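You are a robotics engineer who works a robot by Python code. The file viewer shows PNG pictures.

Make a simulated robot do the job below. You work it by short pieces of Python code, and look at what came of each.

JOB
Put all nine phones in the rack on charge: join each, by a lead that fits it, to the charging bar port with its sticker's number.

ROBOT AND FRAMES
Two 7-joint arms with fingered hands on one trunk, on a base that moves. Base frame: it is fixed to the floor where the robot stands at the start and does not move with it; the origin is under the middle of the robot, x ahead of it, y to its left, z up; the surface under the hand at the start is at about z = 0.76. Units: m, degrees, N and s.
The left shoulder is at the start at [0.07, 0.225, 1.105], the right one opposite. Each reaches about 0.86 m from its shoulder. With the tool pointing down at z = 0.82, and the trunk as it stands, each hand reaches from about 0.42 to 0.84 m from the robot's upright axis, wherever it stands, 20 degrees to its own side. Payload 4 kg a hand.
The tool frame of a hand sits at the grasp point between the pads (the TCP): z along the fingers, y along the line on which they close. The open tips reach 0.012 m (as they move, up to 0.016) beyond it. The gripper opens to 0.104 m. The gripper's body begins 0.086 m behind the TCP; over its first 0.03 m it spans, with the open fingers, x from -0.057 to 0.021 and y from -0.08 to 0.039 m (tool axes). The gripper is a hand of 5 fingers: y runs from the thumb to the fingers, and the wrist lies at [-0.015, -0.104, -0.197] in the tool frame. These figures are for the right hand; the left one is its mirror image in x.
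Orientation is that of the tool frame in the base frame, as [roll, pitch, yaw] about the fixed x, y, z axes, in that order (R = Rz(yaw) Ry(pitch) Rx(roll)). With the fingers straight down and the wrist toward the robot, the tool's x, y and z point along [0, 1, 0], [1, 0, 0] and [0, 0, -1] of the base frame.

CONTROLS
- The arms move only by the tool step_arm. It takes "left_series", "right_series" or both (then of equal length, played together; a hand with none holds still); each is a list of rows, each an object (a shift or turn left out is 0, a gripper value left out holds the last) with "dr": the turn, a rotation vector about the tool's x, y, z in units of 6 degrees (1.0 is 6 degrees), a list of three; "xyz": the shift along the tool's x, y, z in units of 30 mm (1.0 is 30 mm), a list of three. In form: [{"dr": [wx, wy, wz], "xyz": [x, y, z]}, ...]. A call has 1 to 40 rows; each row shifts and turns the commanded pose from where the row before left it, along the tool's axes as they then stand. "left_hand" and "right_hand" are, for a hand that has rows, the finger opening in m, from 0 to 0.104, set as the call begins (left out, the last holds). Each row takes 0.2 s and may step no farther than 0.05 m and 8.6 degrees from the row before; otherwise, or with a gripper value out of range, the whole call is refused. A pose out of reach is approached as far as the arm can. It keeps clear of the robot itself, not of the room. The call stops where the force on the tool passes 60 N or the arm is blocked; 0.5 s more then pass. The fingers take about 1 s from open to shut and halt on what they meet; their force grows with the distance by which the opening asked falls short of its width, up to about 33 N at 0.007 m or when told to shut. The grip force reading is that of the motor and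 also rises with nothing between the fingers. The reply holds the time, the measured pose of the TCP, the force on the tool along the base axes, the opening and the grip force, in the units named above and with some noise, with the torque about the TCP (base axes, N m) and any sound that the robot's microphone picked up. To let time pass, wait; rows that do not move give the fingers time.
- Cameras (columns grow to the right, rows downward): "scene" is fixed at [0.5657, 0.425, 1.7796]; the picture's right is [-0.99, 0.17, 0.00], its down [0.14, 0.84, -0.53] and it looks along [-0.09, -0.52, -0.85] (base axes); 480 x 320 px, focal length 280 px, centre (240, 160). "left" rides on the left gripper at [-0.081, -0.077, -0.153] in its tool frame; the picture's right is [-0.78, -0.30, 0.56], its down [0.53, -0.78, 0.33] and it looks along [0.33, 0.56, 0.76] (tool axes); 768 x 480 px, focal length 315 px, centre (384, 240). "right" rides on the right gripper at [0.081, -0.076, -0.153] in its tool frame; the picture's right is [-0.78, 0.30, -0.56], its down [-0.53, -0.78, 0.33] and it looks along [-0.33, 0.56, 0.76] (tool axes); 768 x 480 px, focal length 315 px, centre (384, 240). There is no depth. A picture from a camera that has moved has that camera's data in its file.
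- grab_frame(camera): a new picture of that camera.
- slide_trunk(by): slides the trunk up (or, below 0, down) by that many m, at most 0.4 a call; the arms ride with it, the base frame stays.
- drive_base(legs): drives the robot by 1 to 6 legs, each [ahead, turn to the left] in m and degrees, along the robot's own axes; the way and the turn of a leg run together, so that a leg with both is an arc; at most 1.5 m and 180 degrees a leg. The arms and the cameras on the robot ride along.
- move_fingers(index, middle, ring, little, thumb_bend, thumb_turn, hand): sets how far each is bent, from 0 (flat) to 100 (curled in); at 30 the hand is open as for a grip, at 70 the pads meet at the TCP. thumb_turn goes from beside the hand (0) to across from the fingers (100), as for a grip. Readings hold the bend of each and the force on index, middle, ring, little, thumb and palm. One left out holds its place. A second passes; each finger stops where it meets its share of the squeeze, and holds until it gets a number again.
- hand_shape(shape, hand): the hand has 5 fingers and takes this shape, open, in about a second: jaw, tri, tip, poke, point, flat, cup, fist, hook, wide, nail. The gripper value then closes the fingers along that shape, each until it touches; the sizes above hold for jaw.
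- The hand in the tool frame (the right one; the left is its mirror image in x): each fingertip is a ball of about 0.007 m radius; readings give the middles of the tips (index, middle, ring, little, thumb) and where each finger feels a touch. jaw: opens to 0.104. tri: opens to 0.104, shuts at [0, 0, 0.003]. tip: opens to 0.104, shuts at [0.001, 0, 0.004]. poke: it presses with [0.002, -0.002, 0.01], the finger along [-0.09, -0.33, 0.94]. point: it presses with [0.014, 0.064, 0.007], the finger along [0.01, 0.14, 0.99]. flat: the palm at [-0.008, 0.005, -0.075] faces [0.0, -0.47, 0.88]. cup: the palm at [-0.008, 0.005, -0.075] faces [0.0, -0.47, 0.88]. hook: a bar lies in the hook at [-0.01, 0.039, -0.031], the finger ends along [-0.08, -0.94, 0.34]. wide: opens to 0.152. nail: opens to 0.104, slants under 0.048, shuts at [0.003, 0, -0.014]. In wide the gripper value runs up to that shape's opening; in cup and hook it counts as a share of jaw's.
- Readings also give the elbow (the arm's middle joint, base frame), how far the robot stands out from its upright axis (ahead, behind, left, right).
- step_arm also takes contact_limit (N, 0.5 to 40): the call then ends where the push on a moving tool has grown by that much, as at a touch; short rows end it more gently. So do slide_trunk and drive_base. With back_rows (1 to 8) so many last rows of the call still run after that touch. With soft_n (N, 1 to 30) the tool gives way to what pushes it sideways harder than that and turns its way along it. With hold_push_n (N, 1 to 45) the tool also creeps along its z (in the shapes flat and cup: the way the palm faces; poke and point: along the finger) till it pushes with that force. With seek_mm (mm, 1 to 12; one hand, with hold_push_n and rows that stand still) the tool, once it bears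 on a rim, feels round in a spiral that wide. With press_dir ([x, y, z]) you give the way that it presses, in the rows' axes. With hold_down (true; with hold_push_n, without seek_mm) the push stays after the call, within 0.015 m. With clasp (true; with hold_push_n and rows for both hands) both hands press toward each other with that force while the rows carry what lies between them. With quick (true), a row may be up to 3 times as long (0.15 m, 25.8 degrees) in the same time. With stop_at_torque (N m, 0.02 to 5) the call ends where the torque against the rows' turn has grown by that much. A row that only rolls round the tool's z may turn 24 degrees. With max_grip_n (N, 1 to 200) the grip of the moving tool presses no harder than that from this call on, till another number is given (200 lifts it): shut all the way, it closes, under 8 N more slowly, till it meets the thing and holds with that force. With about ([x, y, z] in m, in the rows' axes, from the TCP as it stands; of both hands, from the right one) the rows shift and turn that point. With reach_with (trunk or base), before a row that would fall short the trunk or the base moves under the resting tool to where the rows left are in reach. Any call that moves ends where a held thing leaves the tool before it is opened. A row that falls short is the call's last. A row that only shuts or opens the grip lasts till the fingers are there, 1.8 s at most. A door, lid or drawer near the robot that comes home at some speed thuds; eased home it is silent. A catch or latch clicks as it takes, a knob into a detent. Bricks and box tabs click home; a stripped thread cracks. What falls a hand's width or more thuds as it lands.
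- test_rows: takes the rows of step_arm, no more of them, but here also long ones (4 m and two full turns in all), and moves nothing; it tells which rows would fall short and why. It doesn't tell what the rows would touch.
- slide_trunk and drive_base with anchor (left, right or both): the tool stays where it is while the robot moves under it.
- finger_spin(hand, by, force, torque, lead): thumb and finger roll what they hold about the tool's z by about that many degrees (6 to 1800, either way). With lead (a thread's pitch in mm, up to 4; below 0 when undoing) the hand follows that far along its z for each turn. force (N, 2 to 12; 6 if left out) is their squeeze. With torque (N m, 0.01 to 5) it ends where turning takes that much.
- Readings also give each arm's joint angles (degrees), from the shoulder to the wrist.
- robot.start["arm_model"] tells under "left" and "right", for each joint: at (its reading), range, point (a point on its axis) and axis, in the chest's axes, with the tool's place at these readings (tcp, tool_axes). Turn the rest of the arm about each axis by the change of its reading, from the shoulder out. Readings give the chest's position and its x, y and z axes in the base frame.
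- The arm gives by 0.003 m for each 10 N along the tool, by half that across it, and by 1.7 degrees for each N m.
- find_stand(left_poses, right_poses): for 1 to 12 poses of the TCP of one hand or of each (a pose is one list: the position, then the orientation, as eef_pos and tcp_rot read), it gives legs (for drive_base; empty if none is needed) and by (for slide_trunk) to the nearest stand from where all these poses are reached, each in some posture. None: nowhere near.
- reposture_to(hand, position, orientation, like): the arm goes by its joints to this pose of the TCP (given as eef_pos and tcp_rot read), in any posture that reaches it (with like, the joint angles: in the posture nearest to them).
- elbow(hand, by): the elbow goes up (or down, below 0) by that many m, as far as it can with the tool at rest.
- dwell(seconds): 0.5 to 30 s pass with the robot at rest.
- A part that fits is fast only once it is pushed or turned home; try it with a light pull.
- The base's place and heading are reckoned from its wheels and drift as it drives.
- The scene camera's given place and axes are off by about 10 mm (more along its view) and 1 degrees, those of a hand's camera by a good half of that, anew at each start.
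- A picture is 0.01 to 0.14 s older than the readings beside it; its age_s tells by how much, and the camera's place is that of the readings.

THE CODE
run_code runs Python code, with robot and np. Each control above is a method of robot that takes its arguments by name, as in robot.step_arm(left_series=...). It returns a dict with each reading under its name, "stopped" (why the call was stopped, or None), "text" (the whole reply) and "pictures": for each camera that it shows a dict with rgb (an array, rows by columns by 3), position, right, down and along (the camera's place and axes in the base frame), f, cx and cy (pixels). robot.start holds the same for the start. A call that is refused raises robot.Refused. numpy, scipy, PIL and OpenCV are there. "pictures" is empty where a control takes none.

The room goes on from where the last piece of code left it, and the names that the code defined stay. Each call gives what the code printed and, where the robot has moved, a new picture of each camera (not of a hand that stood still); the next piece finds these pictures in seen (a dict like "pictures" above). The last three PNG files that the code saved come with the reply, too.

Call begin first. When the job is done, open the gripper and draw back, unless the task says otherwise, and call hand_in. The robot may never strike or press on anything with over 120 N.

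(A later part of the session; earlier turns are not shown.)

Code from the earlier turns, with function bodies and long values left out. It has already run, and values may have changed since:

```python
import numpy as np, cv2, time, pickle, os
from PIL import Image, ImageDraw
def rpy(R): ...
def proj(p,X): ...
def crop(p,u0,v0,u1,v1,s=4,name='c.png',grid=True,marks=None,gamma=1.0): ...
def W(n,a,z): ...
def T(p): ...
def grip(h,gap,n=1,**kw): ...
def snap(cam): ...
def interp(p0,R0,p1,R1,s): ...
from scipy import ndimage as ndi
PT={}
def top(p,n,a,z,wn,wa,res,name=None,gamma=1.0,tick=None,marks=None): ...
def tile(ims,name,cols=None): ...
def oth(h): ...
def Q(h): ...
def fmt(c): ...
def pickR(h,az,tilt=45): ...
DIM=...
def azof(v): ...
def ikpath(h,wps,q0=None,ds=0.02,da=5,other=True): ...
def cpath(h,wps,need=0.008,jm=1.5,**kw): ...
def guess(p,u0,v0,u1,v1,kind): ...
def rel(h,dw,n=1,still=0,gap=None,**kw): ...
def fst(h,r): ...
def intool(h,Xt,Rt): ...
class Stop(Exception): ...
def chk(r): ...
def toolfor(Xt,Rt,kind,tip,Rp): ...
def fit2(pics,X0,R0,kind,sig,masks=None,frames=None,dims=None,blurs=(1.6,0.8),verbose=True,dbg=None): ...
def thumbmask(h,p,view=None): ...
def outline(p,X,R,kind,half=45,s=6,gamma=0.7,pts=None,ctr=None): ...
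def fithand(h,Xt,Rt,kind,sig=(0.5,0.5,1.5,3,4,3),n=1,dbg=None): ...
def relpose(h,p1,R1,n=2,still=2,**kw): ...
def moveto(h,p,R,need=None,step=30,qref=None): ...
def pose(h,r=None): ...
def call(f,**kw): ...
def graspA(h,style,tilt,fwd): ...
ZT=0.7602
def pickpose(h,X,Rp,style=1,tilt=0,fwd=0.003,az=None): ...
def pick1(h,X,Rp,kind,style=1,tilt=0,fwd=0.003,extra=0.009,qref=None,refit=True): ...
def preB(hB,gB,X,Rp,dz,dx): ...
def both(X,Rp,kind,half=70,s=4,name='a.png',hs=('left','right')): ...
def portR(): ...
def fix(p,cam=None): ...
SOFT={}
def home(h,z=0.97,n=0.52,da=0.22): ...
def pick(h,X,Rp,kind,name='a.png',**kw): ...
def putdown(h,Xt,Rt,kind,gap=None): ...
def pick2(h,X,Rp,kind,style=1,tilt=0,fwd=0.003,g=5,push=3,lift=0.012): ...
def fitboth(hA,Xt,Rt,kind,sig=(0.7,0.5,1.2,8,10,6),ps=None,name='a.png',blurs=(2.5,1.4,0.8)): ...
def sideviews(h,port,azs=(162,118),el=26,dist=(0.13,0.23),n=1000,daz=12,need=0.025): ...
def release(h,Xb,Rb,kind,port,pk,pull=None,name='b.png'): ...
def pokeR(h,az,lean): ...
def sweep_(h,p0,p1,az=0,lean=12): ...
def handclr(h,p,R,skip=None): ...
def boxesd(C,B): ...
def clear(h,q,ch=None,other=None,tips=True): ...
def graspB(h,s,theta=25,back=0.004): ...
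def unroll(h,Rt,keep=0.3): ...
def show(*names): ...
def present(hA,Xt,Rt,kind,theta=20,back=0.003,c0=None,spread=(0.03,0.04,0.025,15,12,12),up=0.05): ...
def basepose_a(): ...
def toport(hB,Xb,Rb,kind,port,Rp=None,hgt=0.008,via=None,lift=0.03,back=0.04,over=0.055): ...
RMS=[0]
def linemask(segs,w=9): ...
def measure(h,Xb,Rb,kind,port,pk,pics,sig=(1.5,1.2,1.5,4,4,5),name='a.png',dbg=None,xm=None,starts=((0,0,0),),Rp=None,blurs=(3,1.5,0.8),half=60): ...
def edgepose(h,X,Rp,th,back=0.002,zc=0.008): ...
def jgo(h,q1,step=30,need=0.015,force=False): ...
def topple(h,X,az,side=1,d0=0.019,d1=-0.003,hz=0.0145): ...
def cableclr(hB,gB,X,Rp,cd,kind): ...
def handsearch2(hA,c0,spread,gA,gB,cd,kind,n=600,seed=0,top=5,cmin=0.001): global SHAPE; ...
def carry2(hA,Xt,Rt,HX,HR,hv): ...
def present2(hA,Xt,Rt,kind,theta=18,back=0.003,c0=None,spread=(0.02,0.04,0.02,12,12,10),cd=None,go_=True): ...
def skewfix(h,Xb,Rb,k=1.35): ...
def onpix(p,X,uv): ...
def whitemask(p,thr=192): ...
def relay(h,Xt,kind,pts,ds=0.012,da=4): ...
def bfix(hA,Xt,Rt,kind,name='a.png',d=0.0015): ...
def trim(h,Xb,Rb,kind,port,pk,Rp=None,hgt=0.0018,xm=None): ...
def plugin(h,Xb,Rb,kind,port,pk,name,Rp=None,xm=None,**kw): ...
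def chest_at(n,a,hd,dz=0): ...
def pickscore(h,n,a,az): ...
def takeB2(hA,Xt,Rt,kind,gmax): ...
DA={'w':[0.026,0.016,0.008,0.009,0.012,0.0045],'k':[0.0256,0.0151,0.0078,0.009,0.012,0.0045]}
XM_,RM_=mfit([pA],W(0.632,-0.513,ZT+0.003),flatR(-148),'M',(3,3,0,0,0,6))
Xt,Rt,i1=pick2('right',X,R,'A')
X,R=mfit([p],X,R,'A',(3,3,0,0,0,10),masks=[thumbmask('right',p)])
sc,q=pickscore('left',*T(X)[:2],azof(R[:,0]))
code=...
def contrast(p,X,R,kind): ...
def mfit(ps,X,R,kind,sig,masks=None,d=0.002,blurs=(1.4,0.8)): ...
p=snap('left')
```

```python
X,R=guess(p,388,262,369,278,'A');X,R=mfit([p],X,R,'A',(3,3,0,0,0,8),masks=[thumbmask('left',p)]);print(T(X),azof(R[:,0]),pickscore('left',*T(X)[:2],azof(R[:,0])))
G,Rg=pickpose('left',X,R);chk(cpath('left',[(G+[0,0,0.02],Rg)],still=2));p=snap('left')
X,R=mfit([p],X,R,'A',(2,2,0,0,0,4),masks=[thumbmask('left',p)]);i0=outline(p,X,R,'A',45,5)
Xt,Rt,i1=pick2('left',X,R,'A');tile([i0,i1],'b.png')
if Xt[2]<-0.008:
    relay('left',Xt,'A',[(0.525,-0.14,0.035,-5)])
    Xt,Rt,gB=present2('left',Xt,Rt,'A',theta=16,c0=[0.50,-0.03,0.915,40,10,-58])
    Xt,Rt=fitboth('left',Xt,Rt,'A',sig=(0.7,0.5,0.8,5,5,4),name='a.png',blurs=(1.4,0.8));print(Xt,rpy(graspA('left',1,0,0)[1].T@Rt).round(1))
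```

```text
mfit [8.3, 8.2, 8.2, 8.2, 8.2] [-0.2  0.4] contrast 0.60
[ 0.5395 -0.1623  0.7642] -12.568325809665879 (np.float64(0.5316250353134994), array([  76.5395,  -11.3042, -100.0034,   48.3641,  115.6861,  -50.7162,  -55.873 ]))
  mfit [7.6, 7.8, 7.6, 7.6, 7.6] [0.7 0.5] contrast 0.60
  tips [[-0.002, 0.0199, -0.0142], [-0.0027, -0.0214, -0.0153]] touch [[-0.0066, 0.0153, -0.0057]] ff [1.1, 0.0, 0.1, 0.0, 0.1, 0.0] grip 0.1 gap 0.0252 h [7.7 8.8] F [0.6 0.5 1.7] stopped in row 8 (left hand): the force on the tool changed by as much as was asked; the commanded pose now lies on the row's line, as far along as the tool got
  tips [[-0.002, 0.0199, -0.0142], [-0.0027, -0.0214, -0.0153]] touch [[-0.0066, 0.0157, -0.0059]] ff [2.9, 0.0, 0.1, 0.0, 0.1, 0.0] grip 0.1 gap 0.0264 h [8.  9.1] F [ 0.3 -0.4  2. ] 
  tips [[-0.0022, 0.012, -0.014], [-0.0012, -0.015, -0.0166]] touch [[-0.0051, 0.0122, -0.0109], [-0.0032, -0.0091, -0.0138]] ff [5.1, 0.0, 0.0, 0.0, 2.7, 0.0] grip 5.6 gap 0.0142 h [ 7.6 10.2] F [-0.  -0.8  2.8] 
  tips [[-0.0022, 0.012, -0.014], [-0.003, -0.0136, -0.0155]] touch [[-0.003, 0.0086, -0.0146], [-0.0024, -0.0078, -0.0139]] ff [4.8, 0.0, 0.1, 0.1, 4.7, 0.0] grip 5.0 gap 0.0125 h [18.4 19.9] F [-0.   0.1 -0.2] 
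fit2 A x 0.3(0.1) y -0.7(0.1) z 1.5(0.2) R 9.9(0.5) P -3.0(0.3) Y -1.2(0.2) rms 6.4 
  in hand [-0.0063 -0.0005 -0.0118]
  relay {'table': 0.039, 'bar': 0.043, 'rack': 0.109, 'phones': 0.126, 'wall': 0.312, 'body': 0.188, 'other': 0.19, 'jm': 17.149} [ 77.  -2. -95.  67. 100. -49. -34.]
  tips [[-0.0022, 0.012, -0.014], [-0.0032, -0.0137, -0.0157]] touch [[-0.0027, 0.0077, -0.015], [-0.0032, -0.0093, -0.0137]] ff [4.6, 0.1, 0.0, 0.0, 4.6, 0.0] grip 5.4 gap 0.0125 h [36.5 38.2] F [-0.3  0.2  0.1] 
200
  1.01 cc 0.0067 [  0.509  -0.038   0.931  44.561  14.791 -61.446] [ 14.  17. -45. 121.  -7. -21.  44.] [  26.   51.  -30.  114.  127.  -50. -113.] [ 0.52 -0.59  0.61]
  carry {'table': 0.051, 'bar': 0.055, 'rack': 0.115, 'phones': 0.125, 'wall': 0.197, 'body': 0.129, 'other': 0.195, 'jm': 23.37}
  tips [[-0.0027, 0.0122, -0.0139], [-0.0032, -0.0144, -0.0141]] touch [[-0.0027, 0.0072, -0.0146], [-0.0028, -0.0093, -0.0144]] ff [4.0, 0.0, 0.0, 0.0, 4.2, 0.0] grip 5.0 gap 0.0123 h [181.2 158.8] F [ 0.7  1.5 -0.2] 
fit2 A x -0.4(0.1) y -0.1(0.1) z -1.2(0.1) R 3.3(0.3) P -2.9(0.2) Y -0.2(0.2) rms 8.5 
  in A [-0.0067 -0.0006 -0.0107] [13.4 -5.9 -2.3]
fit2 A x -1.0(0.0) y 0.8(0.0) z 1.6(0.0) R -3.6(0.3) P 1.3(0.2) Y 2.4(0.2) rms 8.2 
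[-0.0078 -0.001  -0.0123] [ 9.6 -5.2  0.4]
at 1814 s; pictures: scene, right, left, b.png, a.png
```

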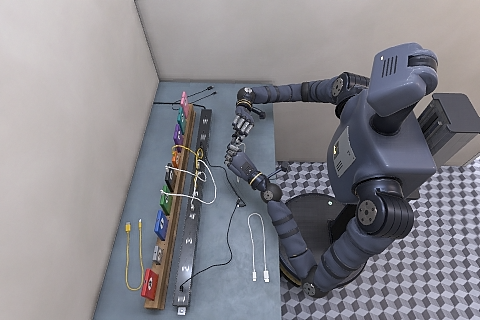

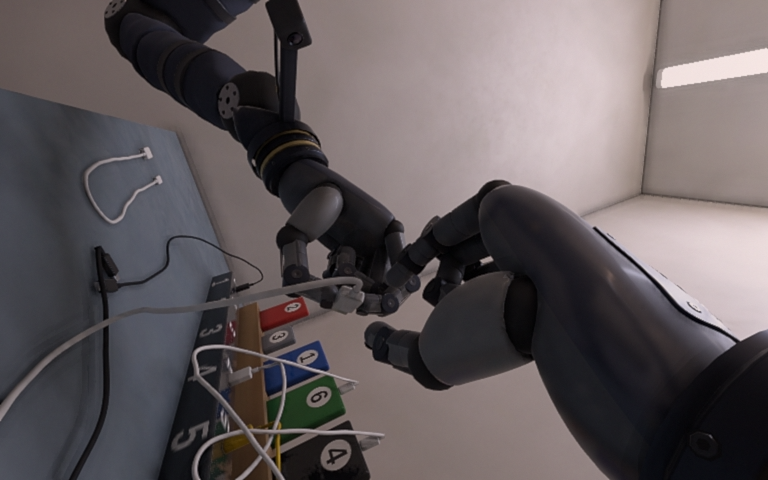

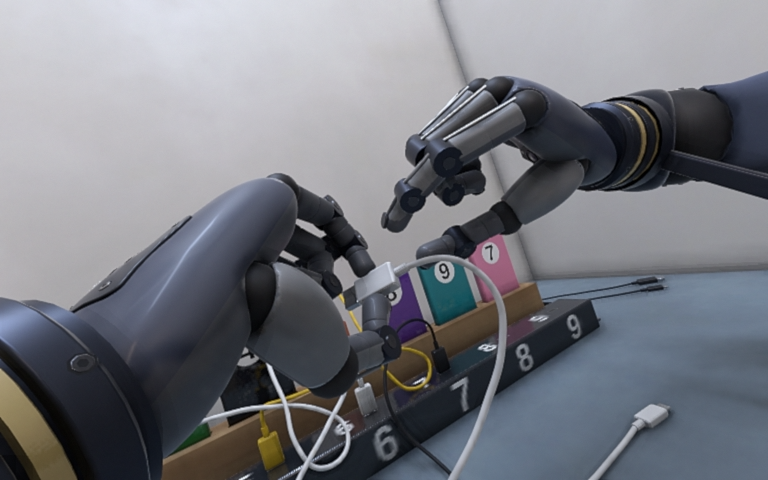

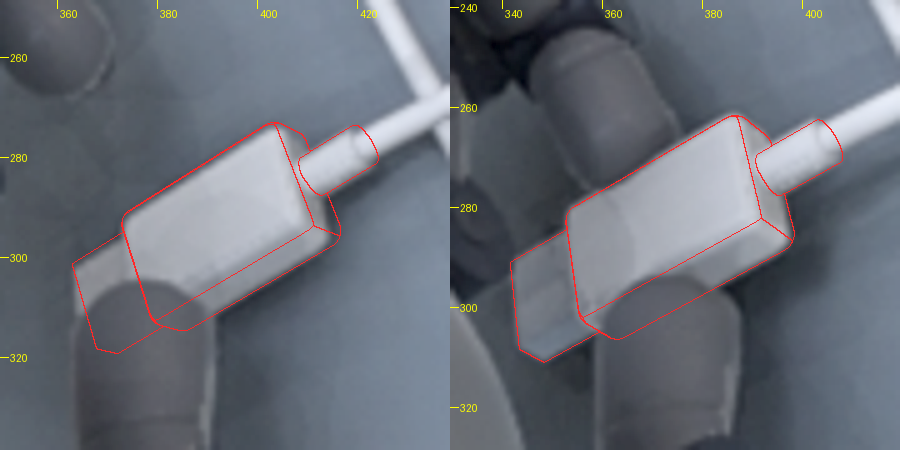

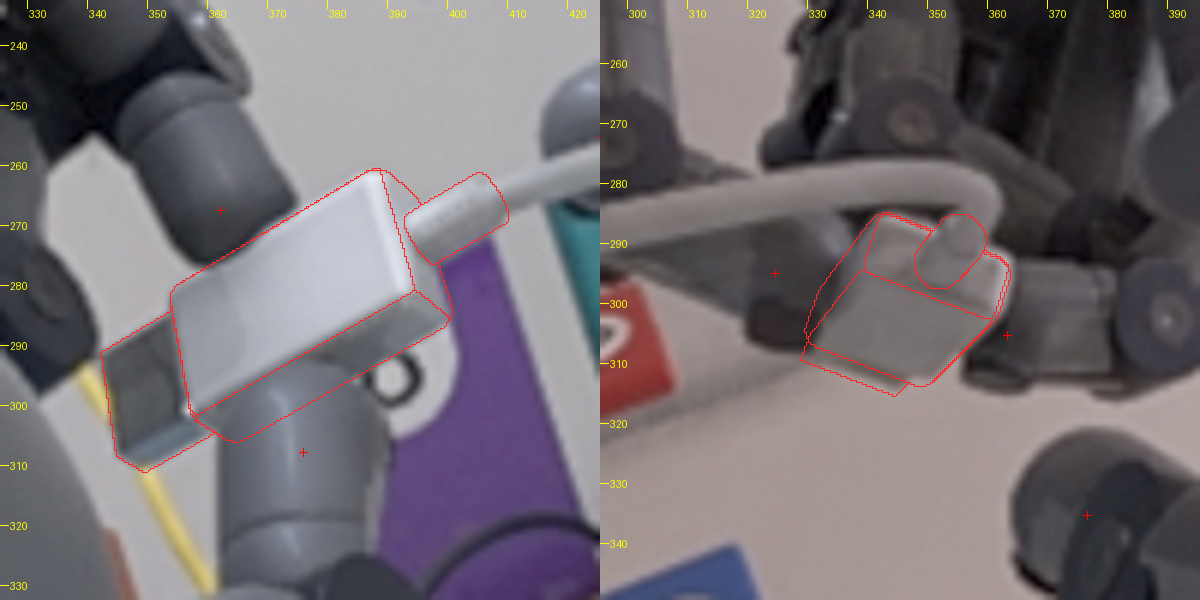

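```python
code='''
def takeB(hA,Xt,Rt,kind,gB,name='a.png',gmax=25):
    hB=oth(hA);X,Rp=intool(hA,Xt,Rt)
    r=chk(relpose(hB,*preB(hB,gB,X,Rp,0.0,0.0),n=6));ps,im1=both(X,Rp,kind,40,5,None)
    if max(r[hB+'_finger forces'][:5])>0.8: fst(hB,r);tile(im1,'a.png');raise Stop('bumped')
    grip(hB,DIM[kind][2]+0.006,3);r=grip(hB,0.0,5,max_grip_n=10)
    if r['stopped']: r=chk(grip(hB,0.0,4,max_grip_n=10))
    if min(r[hB+'_finger forces'][0],r[hB+'_finger forces'][4])<1.5: fst(hB,r);tile(im1+both(X,Rp,kind,40,5,None)[1],'a.png',4);raise Stop('no hold')
    p,R=pose(hB);Xb,Rb=R.T@(X-p),R.T@Rp;Xb[1]+=0.0005
    grip(hA,0.032,4,max_grip_n=200);r=chk(grip(hB,0.0,5,max_grip_n=gmax));fst(hB,r)
    if name: tile(both(X,Rp,kind,40,5,None)[1],name)
    chk(rel(hA,Rp[:,0]*0.025+Rp[:,2]*0.012,3,0));r=chk(rel(hA,Rp[:,0]*0.01+Rp[:,2]*0.05,3,1))
    return Xb,Rb
def vinfo(SV,port):
    for p in SV:
        v=fix(p)['position']-port;print('  view',round(azof(v)),np.linalg.norm(v).round(3),np.degrees(np.arcsin(v[2]/np.linalg.norm(v))).round(),p['q'].round())
def via(h,Xb,Rb,kind,port,pts,hgt=0.008,Rp=None):
    pi,Ri=toolfor(Xb,Rb,kind,port+[0,0,hgt],portR() if Rp is None else Rp);p0,R0=pose(h)
    wps=[(W(*p[:3]),interp(p0,R0,pi,Ri,p[3])[1]) for p in pts]+[(pi+W(-0.025,0,0.045),Ri),(pi+[0,0,0.02],Ri),(pi,Ri)]
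    qs,m=ikpath(h,wps);print('  via',fmt(m),qs[-1].round())
    r=chk(cpath(h,wps,ds=0.015,da=5,still=2));fst(h,r);print('  ',Q(h).round(),round(clear(h,Q(h))['wall'],3))
'''
open('lib68.py','w').write(code);exec(code)
Xb,Rb=takeB('left',Xt,Rt,'A',gB,gmax=24,name=None);print(Xb)
h='right';home('left',1.02,da=0.2);port=PT['b9'][0]
call(robot.dwell,seconds=0.5);Xb,Rb=skewfix(h,Xb,Rb)
via(h,Xb,Rb,'A',port,[(0.52,-0.15,0.90,0.4),(0.56,-0.29,0.87,0.85)])
SV=sideviews(h,port,azs=(112,160),el=26,daz=10,n=1500);vinfo(SV,port)
Xb1,Rb1=measure(h,Xb,Rb,'A',port,'A',SV,sig=(1.2,1.2,1.2,6,4,4),blurs=(2,0.8),starts=((0,0,0),(1.5,1.5,0),(1.5,-1.5,0)),auto=True)
```

```text
tips [[0.0003, 0.0082, 0.002], [-0.0009, -0.0092, 0.0021]] touch [[0.0008, 0.0046, 0.0027], [0.0004, -0.0046, 0.0017]] ff [20.3, 0.0, 0.0, 0.1, 20.3, 0.1] grip 24.0 gap 0.0089 h [177.4 167.4] F [-0.2 -0.2 -0.1] 
[-0.0001 -0.0006  0.0056]
  skew -1.4
  via {'table': 0.1, 'bar': 0.059, 'rack': 0.041, 'phones': 0.032, 'wall': 0.025, 'body': 0.199, 'other': 0.282, 'jm': 23.099} [ 48.  62. -45.  88.  72. -55.  24.]
  tips [[0.0025, 0.0077, 0.0026], [0.0018, -0.009, 0.002]] touch [[0.0017, 0.0048, 0.0012], [0.0006, -0.004, 0.0019]] ff [20.2, 0.1, 0.0, 0.0, 20.2, 0.0] grip 23.8 gap 0.0083 h [72.1 72.4] F [-0.  -0.1  0. ] 
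   [ 48.  62. -46.  88.  72. -54.  25.] 0.069
  view 107 0.259 39.0 [  91.  -10. -107.   70.  135.  -23.  162.]
  view 151 0.271 36.0 [  81.  -11. -100.   80.   10.  -83.   85.]
  rim score 0.84 [-1.3 -0.1 -0.3]
  rim score 0.65 [-0.3 -0.3 -0.1]
fit2 A x 2.7(0.1) y -1.2(0.1) z -1.2(0.1) R -4.3(0.5) P 1.6(0.2) Y -5.8(0.2) rms 7.8 
fit2 A x 1.4(0.1) y -3.0(0.0) z -1.1(0.1) R -4.1(0.4) P 1.4(0.2) Y -6.4(0.2) rms 7.5 
fit2 A x 1.3(0.1) y 0.1(0.0) z -1.1(0.0) R -4.2(0.4) P 1.2(0.1) Y -6.4(0.2) rms 7.5 
  tip-port mm [-0.19 -5.54  3.54] turn n,a,z deg [-6.3  1.2  3.9] Xb [-0.0024 -0.0009  0.0088]
at 1868 s; pictures: scene, right, left, a.png
```

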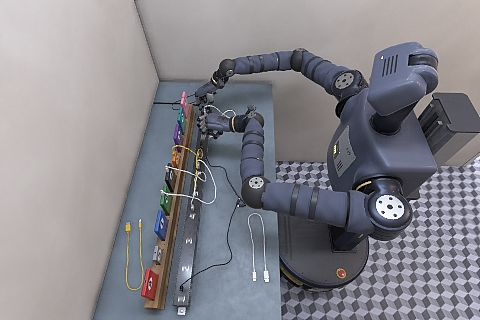

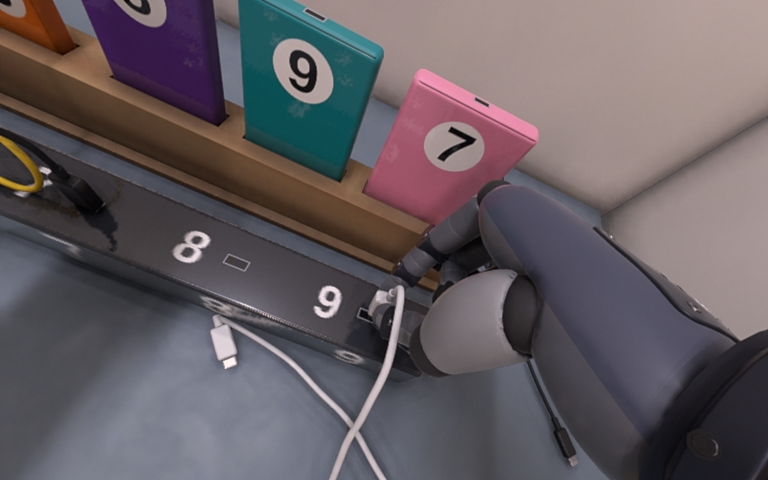

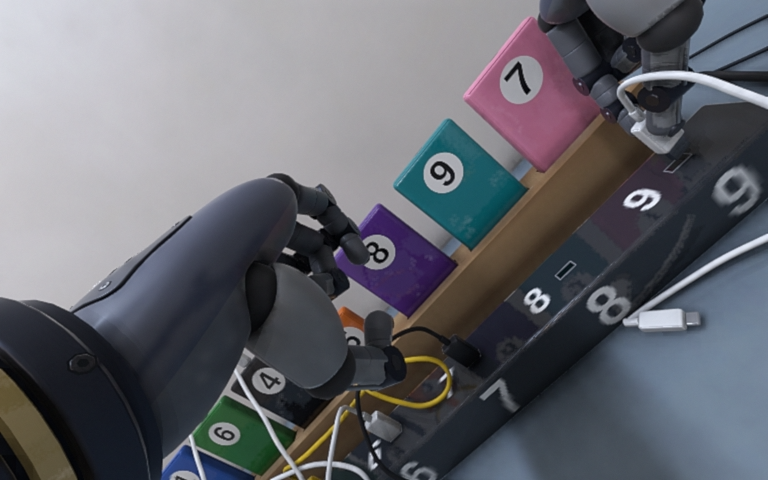

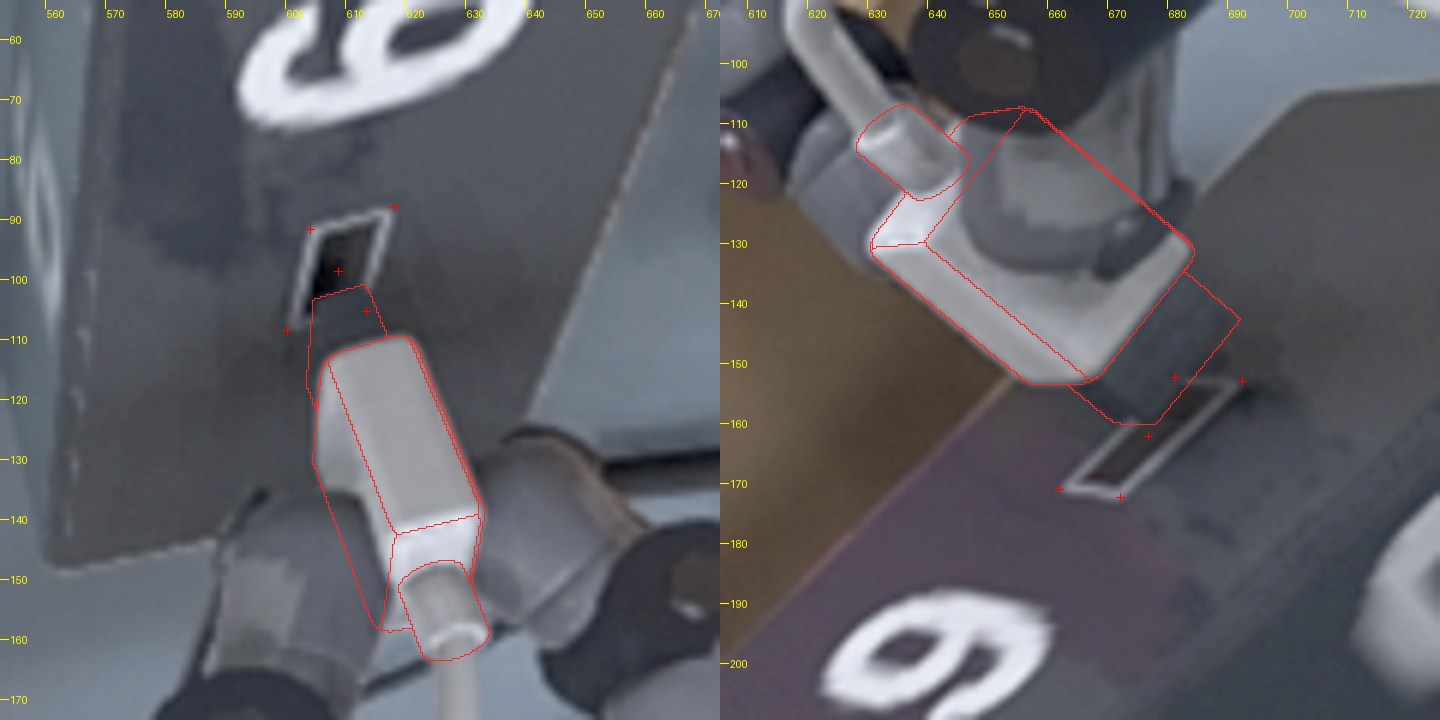

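```python
Xb,Rb=Xb1,Rb1
ok=plugin(h,Xb,Rb,'A',port,'A','b9')
```

```text
trim 0.17 mm along [0.48 0.88 0.  ] rms 8.1
    [-0.7 -0.3  1.3] [-0.5 -0.1 -0. ] depth 0.3
    [-0.3 -0.4 -0.6] [-0.3 -0.4  0.3] depth -1.0
    [-0.3  1.4 -0.9] [-0.4 -0.4  1.4] depth -1.7
    [-0.3 -0.7 -2.2] [-0.4 -0.2  2.8] depth -2.3
    [-1.1 -0.9 -2.1] [-0.2 -0.1  4.6] depth -2.5
    [-0.3 -0.1 -3.4] [-0.5  0.4  5.8] depth -3.2
    [-0.3  0.4 -3.8] [-0.6 -0.4  6.2] depth -4.4
    [ 0.5 -0.7 -3.8] [-0.7 -0.2  7. ] depth -5.3
    [-0.3 -0.1 -5.4] [-1.2 -0.4  8.7] depth -5.7
    [-1.6  1.2 -5.8] [-1.5  0.1 10. ] depth -6.2
    [-1.3  1.  -6.3] [-1.4 -0.6 11.1] depth -7.0
  > heard: snap
    [ -0.1  -0.1 -10.6] [-1.  -0.2  9. ] depth -10.0
    [-0.5 -1.  -9.7] [-1.8  0.1  9.9]
  tips [[0.0025, 0.0077, 0.0026], [0.0006, -0.0072, 0.0022]] touch [[0.0009, 0.004, 0.0017], [-0.0001, -0.0043, 0.0015]] ff [21.3, 0.0, 0.0, 0.1, 23.3, 0.1] grip 23.6 gap 0.0073 h [59.3 58.5] F [-1.8  0.1  9.9] 
  force before opening -1.24
SEATED
at 1892 s; pictures: scene, right, a.png
```

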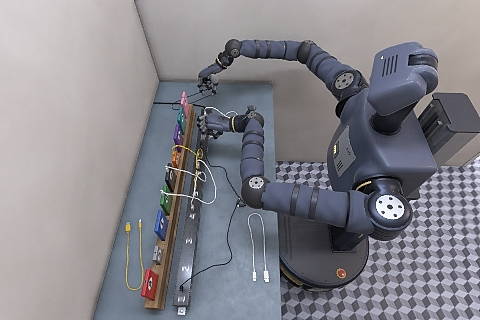

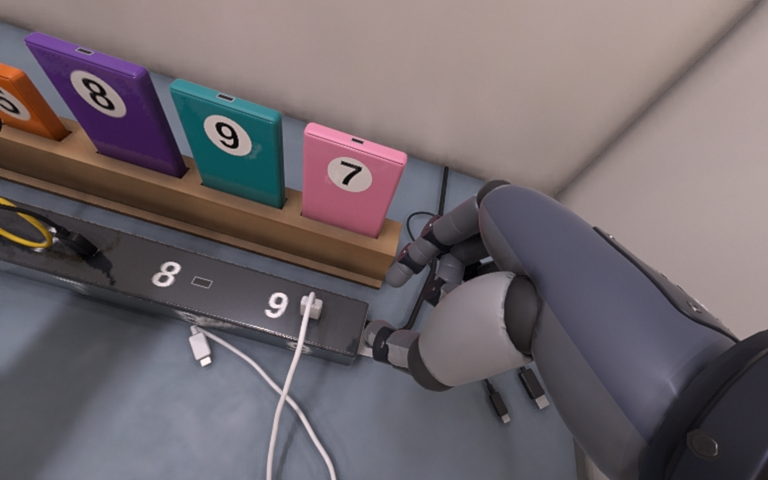

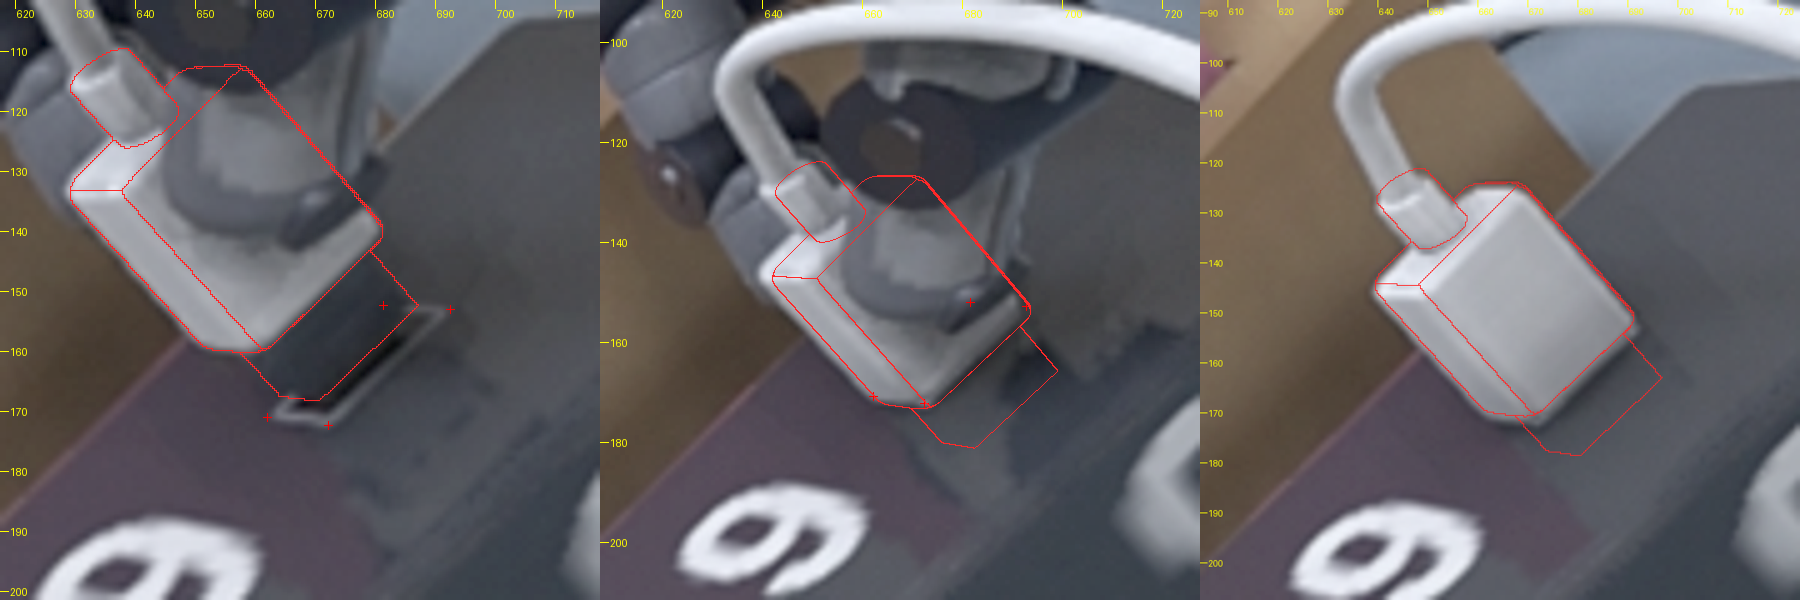

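```python
SOFT['w9']=((0.50,-0.36,0.76),(0.68,-0.29,0.875))
home('left',1.02,da=0.22);DIM['A']=DA['k']
chk(rel('right',W(-0.02,0,0.06),3,1))
X,R,i0=pick1('right',XM_,RM_,'M',qref=np.array([36,54,-29,73,26,-74,63.]),extra=0.007);i0.save('a.png');print(T(X),azof(R[:,0]),Q('right').round(),fmt(clear('right',Q('right'))))
```

```text
mfit [4.0, 4.1, 4.0, 4.1, 4.0] [-1.  -1.4] contrast -0.66
[ 0.6323 -0.5113  0.7632] -147.1066006297678 [ 41.  58. -38.  75.  32. -74.  66.] {'table': 0.024, 'bar': 0.094, 'rack': 0.096, 'phones': 0.069, 'wall': 0.023, 'body': 0.314, 'soft': 0.068}
at 1912 s; pictures: scene, right, left, a.png
```

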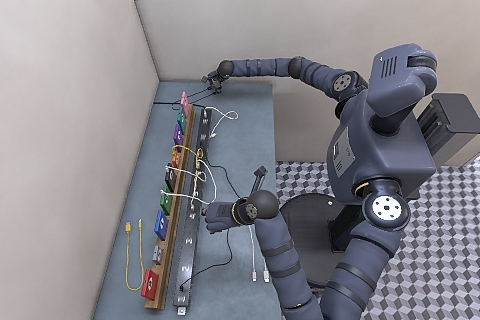

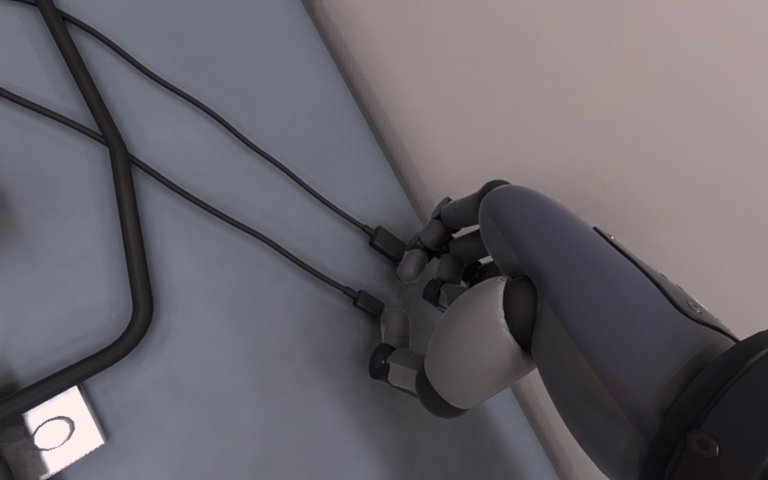

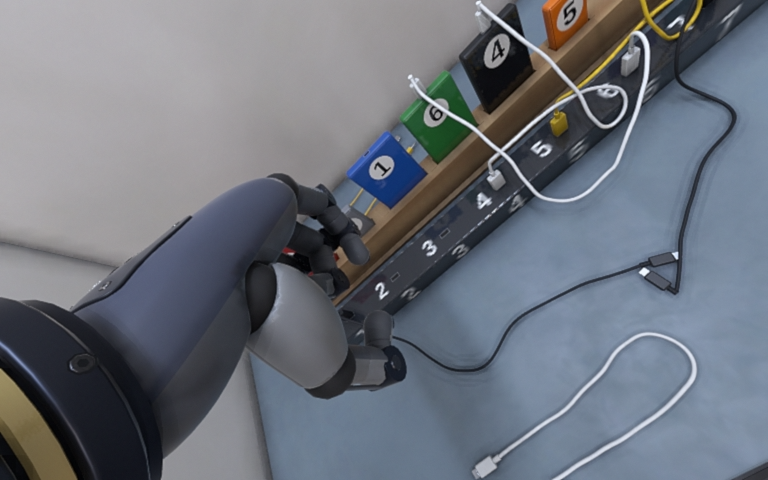

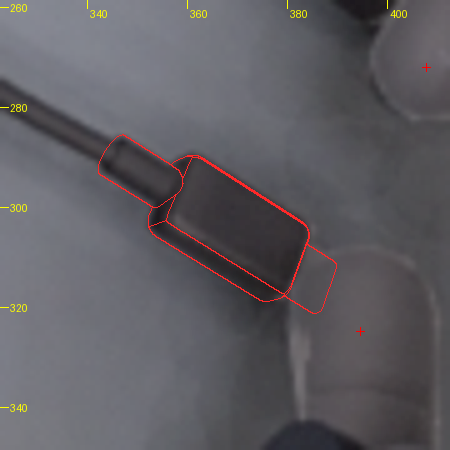

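```python
Xt,Rt,i1=pick2('right',X,R,'M',fwd=0.002);i1.save('b.png')
relay('right',Xt,'M',[(0.56,-0.475,0.016,-147),(0.50,-0.45,0.016,-140)],ds=0.008)
Xt,Rt,p=fithand('right',Xt,Rt,'M');print(Xt)
Image.fromarray(snap('scene')['rgb'][60:160,140:280]).resize((980,700),Image.LANCZOS).save('a.png')
```

```text
tips [[0.0029, 0.0162, -0.0135], [0.0018, -0.0172, -0.015]] touch [] ff [0.0, 0.1, 0.0, 0.0, 0.1, 0.1] grip 0.1 gap 0.0174 h [ 9.  10.4] F [0.5 0.2 0.6] stopped in row 6 (right hand): the force on the tool changed by as much as was asked; the commanded pose now lies on the row's line, as far along as the tool got
  tips [[0.0029, 0.0162, -0.0135], [0.0018, -0.0172, -0.015]] touch [[0.0002, 0.0358, -0.0156]] ff [4.0, 0.1, 0.0, 0.0, 0.0, 0.0] grip 0.0 gap 0.0175 h [ 9.7 10.9] F [-0.5  0.6  2.1] 
  tips [[0.0039, 0.0092, -0.0122], [0.0018, -0.0121, -0.0159]] touch [[0.0002, 0.0046, -0.0097], [0.0021, -0.007, -0.0117]] ff [4.4, 0.0, 0.0, 0.0, 4.3, 0.0] grip 5.4 gap 0.0066 h [6.1 9.8] F [0.5 0.2 3.5] 
  tips [[0.0034, 0.0088, -0.0138], [0.0032, -0.0133, -0.0155]] touch [[0.0, 0.0037, -0.0087], [-0.001, -0.0069, -0.008]] ff [4.0, 0.0, 0.0, 0.0, 4.3, 0.1] grip 5.0 gap 0.0061 h [18.6 20.3] F [ 0.2 -0.3  0. ] 
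fit2 M x 0.5(0.3) y -0.4(0.2) z -1.0(0.4) R 0.7(2.7) P -2.7(1.4) Y 1.0(0.9) rms 5.3 
  in hand [ 0.0033 -0.0016 -0.0081]
  relay {'table': 0.031, 'bar': 0.084, 'rack': 0.088, 'phones': 0.072, 'wall': 0.028, 'body': 0.315, 'other': 0.481, 'jm': 32.703} [ 16.  81. -36. 111.  36. -71.  89.]
  tips [[0.0034, 0.0088, -0.0138], [0.0032, -0.0133, -0.0155]] touch [[0.0003, 0.0045, -0.0077], [-0.0012, -0.007, -0.0076]] ff [4.0, 0.0, 0.1, 0.0, 4.1, 0.0] grip 4.5 gap 0.0062 h [21.3 23.1] F [-0.5  0.   0.2] 
fit2 M x -0.5(0.3) y 0.2(0.3) z -0.7(0.5) R 2.0(2.6) P -4.9(1.8) Y -1.4(1.0) rms 4.6 
[ 0.0038 -0.0014 -0.0073]
at 1925 s; pictures: scene, right, b.png, a.png
```

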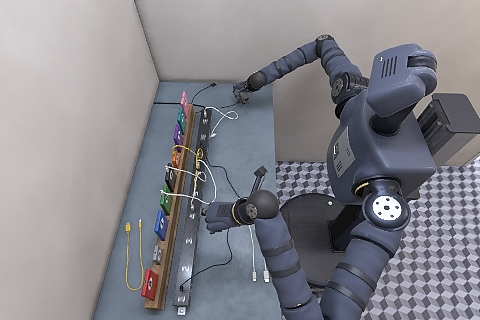

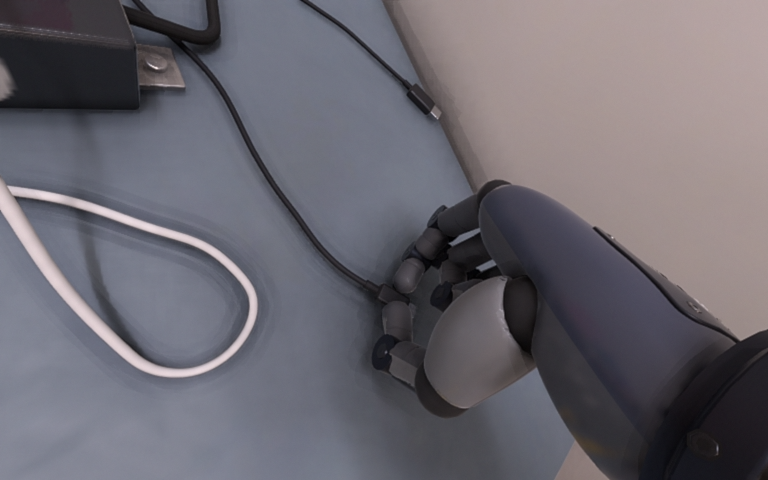

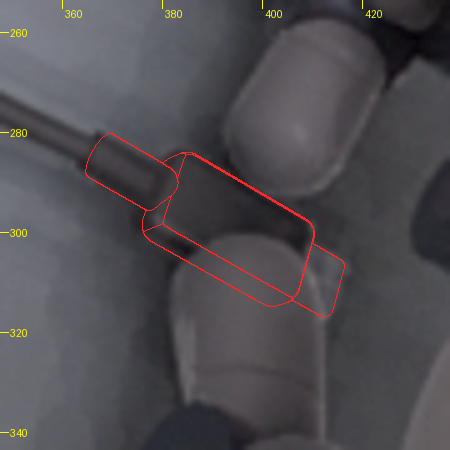

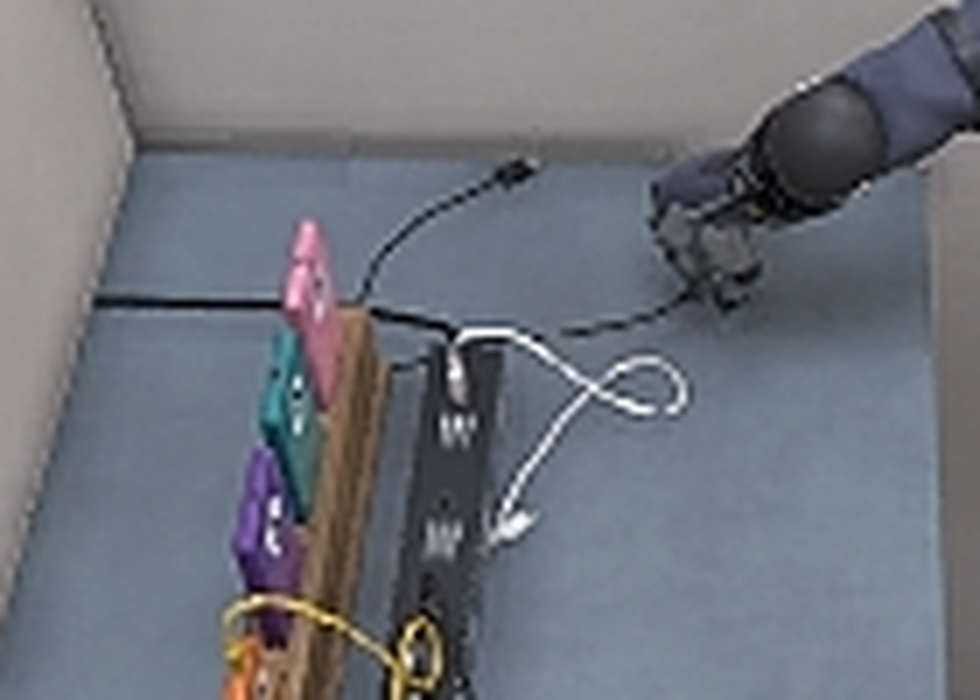

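```python
X,R=putdown('right',Xt,Rt,'M');p=snap('right');X,R=mfit([p],X,R,'M',(2,2,0,0,0,8),masks=[thumbmask('right',p)]);print(T(X),azof(R[:,0]))
Xt,Rt,i1=pick2('right',X,R,'M',fwd=0.001);i1.save('b.png')
if Xt[2]<-0.008:
    relay('right',Xt,'M',[(0.44,-0.45,0.016,-125),(0.39,-0.42,0.016,-105),(0.38,-0.34,0.016,-85)],ds=0.008)
    Xt,Rt,p=fithand('right',Xt,Rt,'M');print(Xt,Q('right').round(),clear('right',Q('right'))['wall'])
    Image.fromarray(snap('scene')['rgb'][60:160,140:280]).resize((980,700),Image.LANCZOS).save('a.png')
```

```text
mfit [5.3, 5.3, 6.5, 5.2, 6.0] [ 2.3 -0.2] contrast -0.66
[ 0.4999 -0.4504  0.7632] -165.40831546390467
  tips [[0.0036, 0.0164, -0.014], [0.0034, -0.0179, -0.0148]] touch [[0.0057, 0.0121, -0.007]] ff [1.7, 0.0, 0.0, 0.0, 0.1, 0.1] grip 0.0 gap 0.0191 h [6.9 7.7] F [ 0.2 -0.2  2. ] stopped in row 8 (right hand): the force on the tool changed by as much as was asked; the commanded pose now lies on the row's line, as far along as the tool got
  tips [[0.0036, 0.0164, -0.014], [0.0034, -0.0179, -0.0148]] touch [[0.0066, 0.0134, -0.007]] ff [2.8, 0.1, 0.0, 0.0, 0.0, 0.1] grip 0.1 gap 0.0191 h [6.8 7.4] F [-0.4 -0.7  2.6] 
  tips [[0.0036, 0.0095, -0.014], [0.0032, -0.0131, -0.0163]] touch [[0.004, 0.0081, -0.0105], [0.0017, -0.0071, -0.0146]] ff [6.7, 0.0, 0.1, 0.0, 3.6, 0.0] grip 5.2 gap 0.008 h [6.4 8.7] F [ 0.4 -0.7  2.6] 
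  tips [[0.0036, 0.0095, -0.014], [0.003, -0.0131, -0.0154]] touch [[0.003, 0.0038, -0.0113], [0.0013, -0.007, -0.0132]] ff [3.8, 0.0, 0.1, 0.0, 3.7, 0.0] grip 5.5 gap 0.0063 h [18.4 19.7] F [-0.1  0.3 -0.1] 
fit2 M x 0.2(0.3) y -0.2(0.2) z -0.4(0.4) R 0.4(2.6) P -3.0(1.5) Y 1.6(0.9) rms 4.2 
  in hand [ 0.004  -0.0017 -0.0102]
  relay {'table': 0.029, 'bar': 0.125, 'rack': 0.158, 'phones': 0.164, 'wall': 0.022, 'body': 0.188, 'other': 0.487, 'jm': 10.313} [  3. 109. -52. 134.   5. -26.  93.]
  tips [[0.0052, 0.0079, -0.014], [0.003, -0.0131, -0.0154]] touch [[0.0014, 0.0034, -0.0078], [-0.0006, -0.0087, -0.0059]] ff [3.7, 0.0, 0.0, 0.0, 3.7, 0.0] grip 5.4 gap 0.0056 h [20.  21.5] F [-0.   0.2  0.1] 
fit2 M x -0.6(0.2) y -0.8(0.2) z -2.5(0.4) R 2.1(1.5) P -10.7(0.9) Y -0.9(0.5) rms 6.1 
[ 0.0044 -0.0025 -0.0076] [  5. 108. -53. 133.   7. -25.  91.] 0.033699666824963115
at 1945 s; pictures: scene, right, b.png, a.png
```

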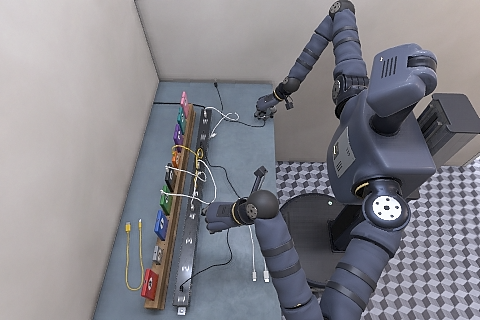

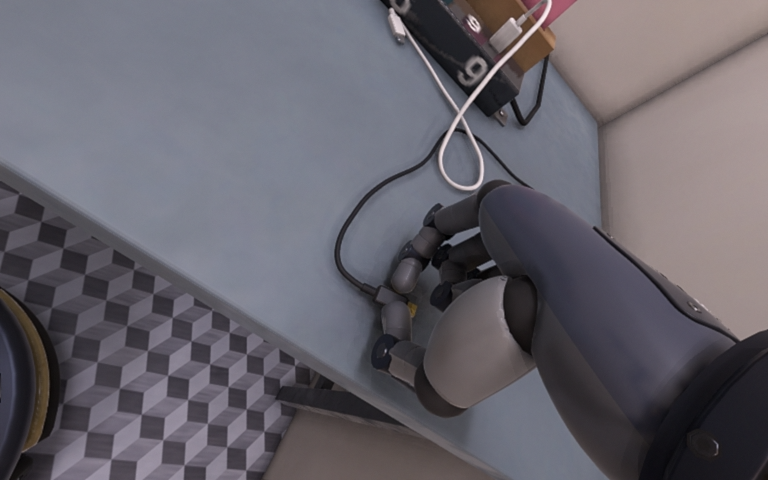

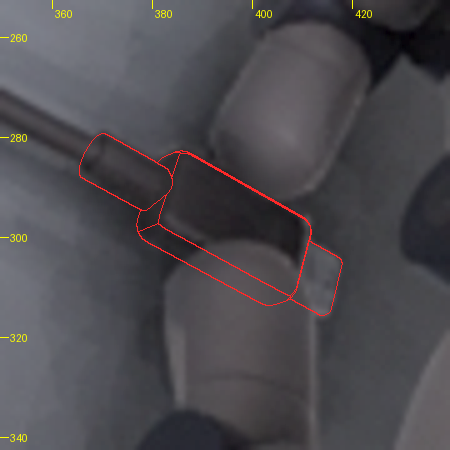

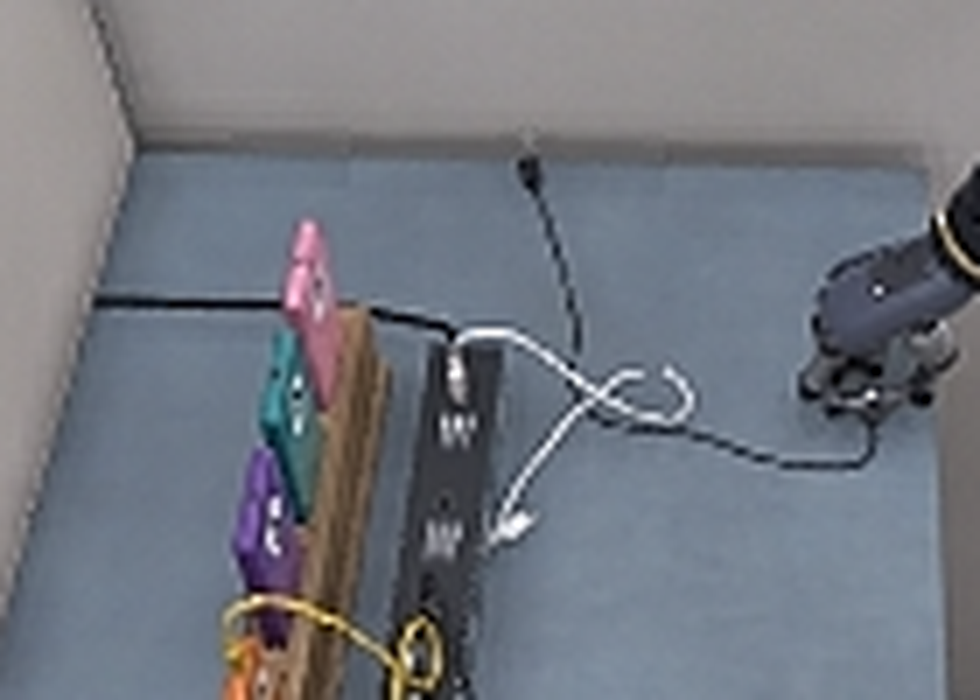

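```python
relay('right',Xt,'M',[(0.39,-0.27,0.014,-50)],ds=0.008)
X,R=putdown('right',Xt,Rt,'M');p=snap('right');outline(p,X,R,'M',70,4).save('b.png');X,R=mfit([p],X,R,'M',(3,3,0,0,0,12),masks=[thumbmask('right',p)],d=0.003);print(T(X),azof(R[:,0]))
outline(p,X,R,'M',70,5).save('a.png');print(Q('right').round())
```

```text
relay {'table': 0.031, 'bar': 0.188, 'rack': 0.254, 'phones': 0.285, 'wall': 0.034, 'body': 0.173, 'other': 0.485, 'jm': 10.917} [-26. 112. -21. 130.  14.  -7.  66.]
  tips [[0.0044, 0.0088, -0.014], [0.003, -0.0131, -0.0154]] touch [[0.0023, 0.0039, -0.008], [-0.0001, -0.0074, -0.0075]] ff [4.1, 0.0, 0.0, 0.0, 4.0, 0.0] grip 4.6 gap 0.0049 h [19.4 20.8] F [-0.4  0.5  0.3] 
  mfit [6.8, 6.8, 6.5, 7.5, 5.6] [-5.7  1.1] contrast -0.35
[ 0.3873 -0.2648  0.7632] -44.547750920703635
[-24. 114. -22. 131.  13.  -6.  69.]
at 1953 s; pictures: scene, right, b.png, a.png
```

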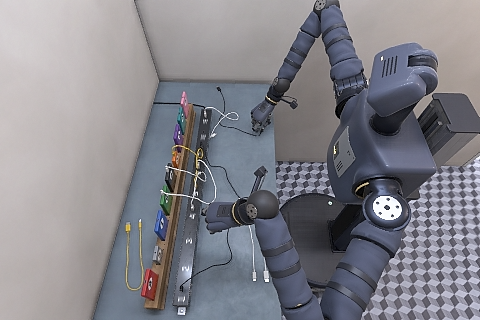

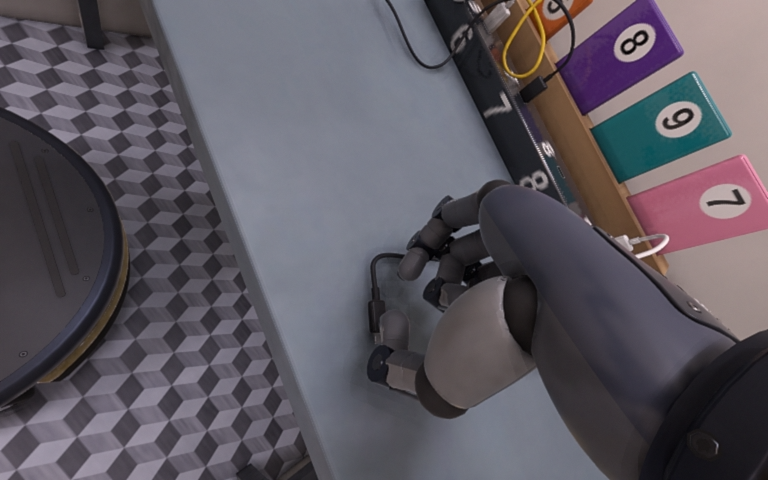

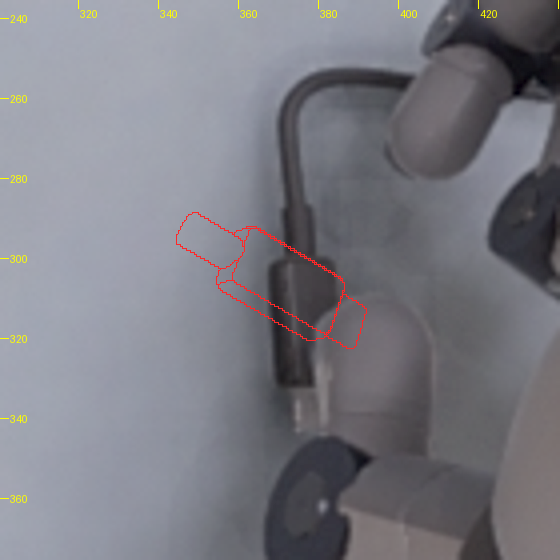

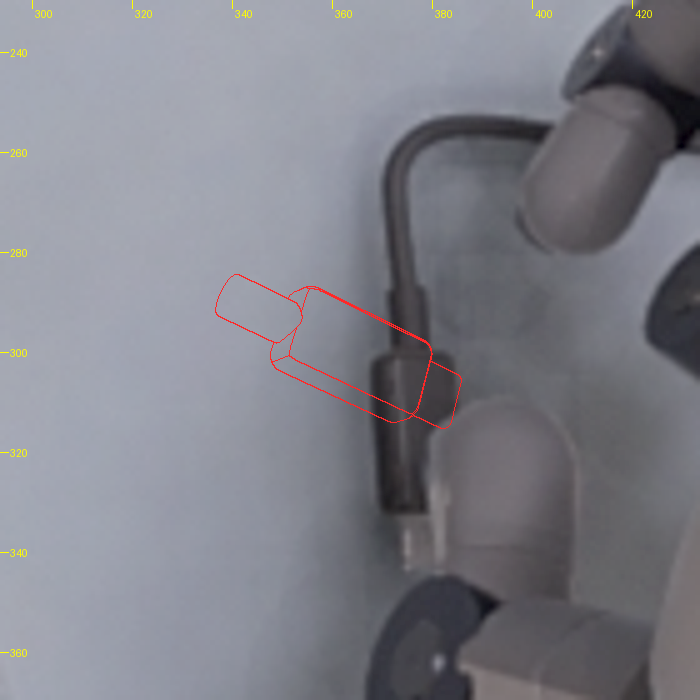

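```python
chk(rel('right',[0,0,0.06],3,1))
moveto('right',W(0.47,-0.44,0.90),pickR('right',-95,0),qref=np.array([20,60,-30,115,40,-80,50.]));p=snap('right');print(Q('right').round())
top(p,0.50,-0.38,ZT+0.003,0.34,0.42,0.0004,'a.png',gamma=0.75)
Image.fromarray(snap('scene')['rgb'][60:160,140:280]).resize((980,700),Image.LANCZOS).save('b.png')
```

```text
Traceback (most recent call last):
  File "code199", line 2, in <module>
    moveto('right',W(0.47,-0.44,0.90),pickR('right',-95,0),qref=np.array([20,60,-30,115,40,-80,50.]));p=snap('right');print(Q('right').round())
    ~~~~~~^^^^^^^^^^^^^^^^^^^^^^^^^^^^^^^^^^^^^^^^^^^^^^^^^^^^^^^^^^^^^^^^^^^^^^^^^^^^^^^^^^^^^^^^^^^
Stop: no path {'table': 0.04, 'bar': 0.04, 'rack': 0.04, 'phones': 0.04, 'wall': 0.03, 'body': 0.02, 'other': 0.04, 'soft': 0.015}
at 1954 s; pictures: scene, right
```

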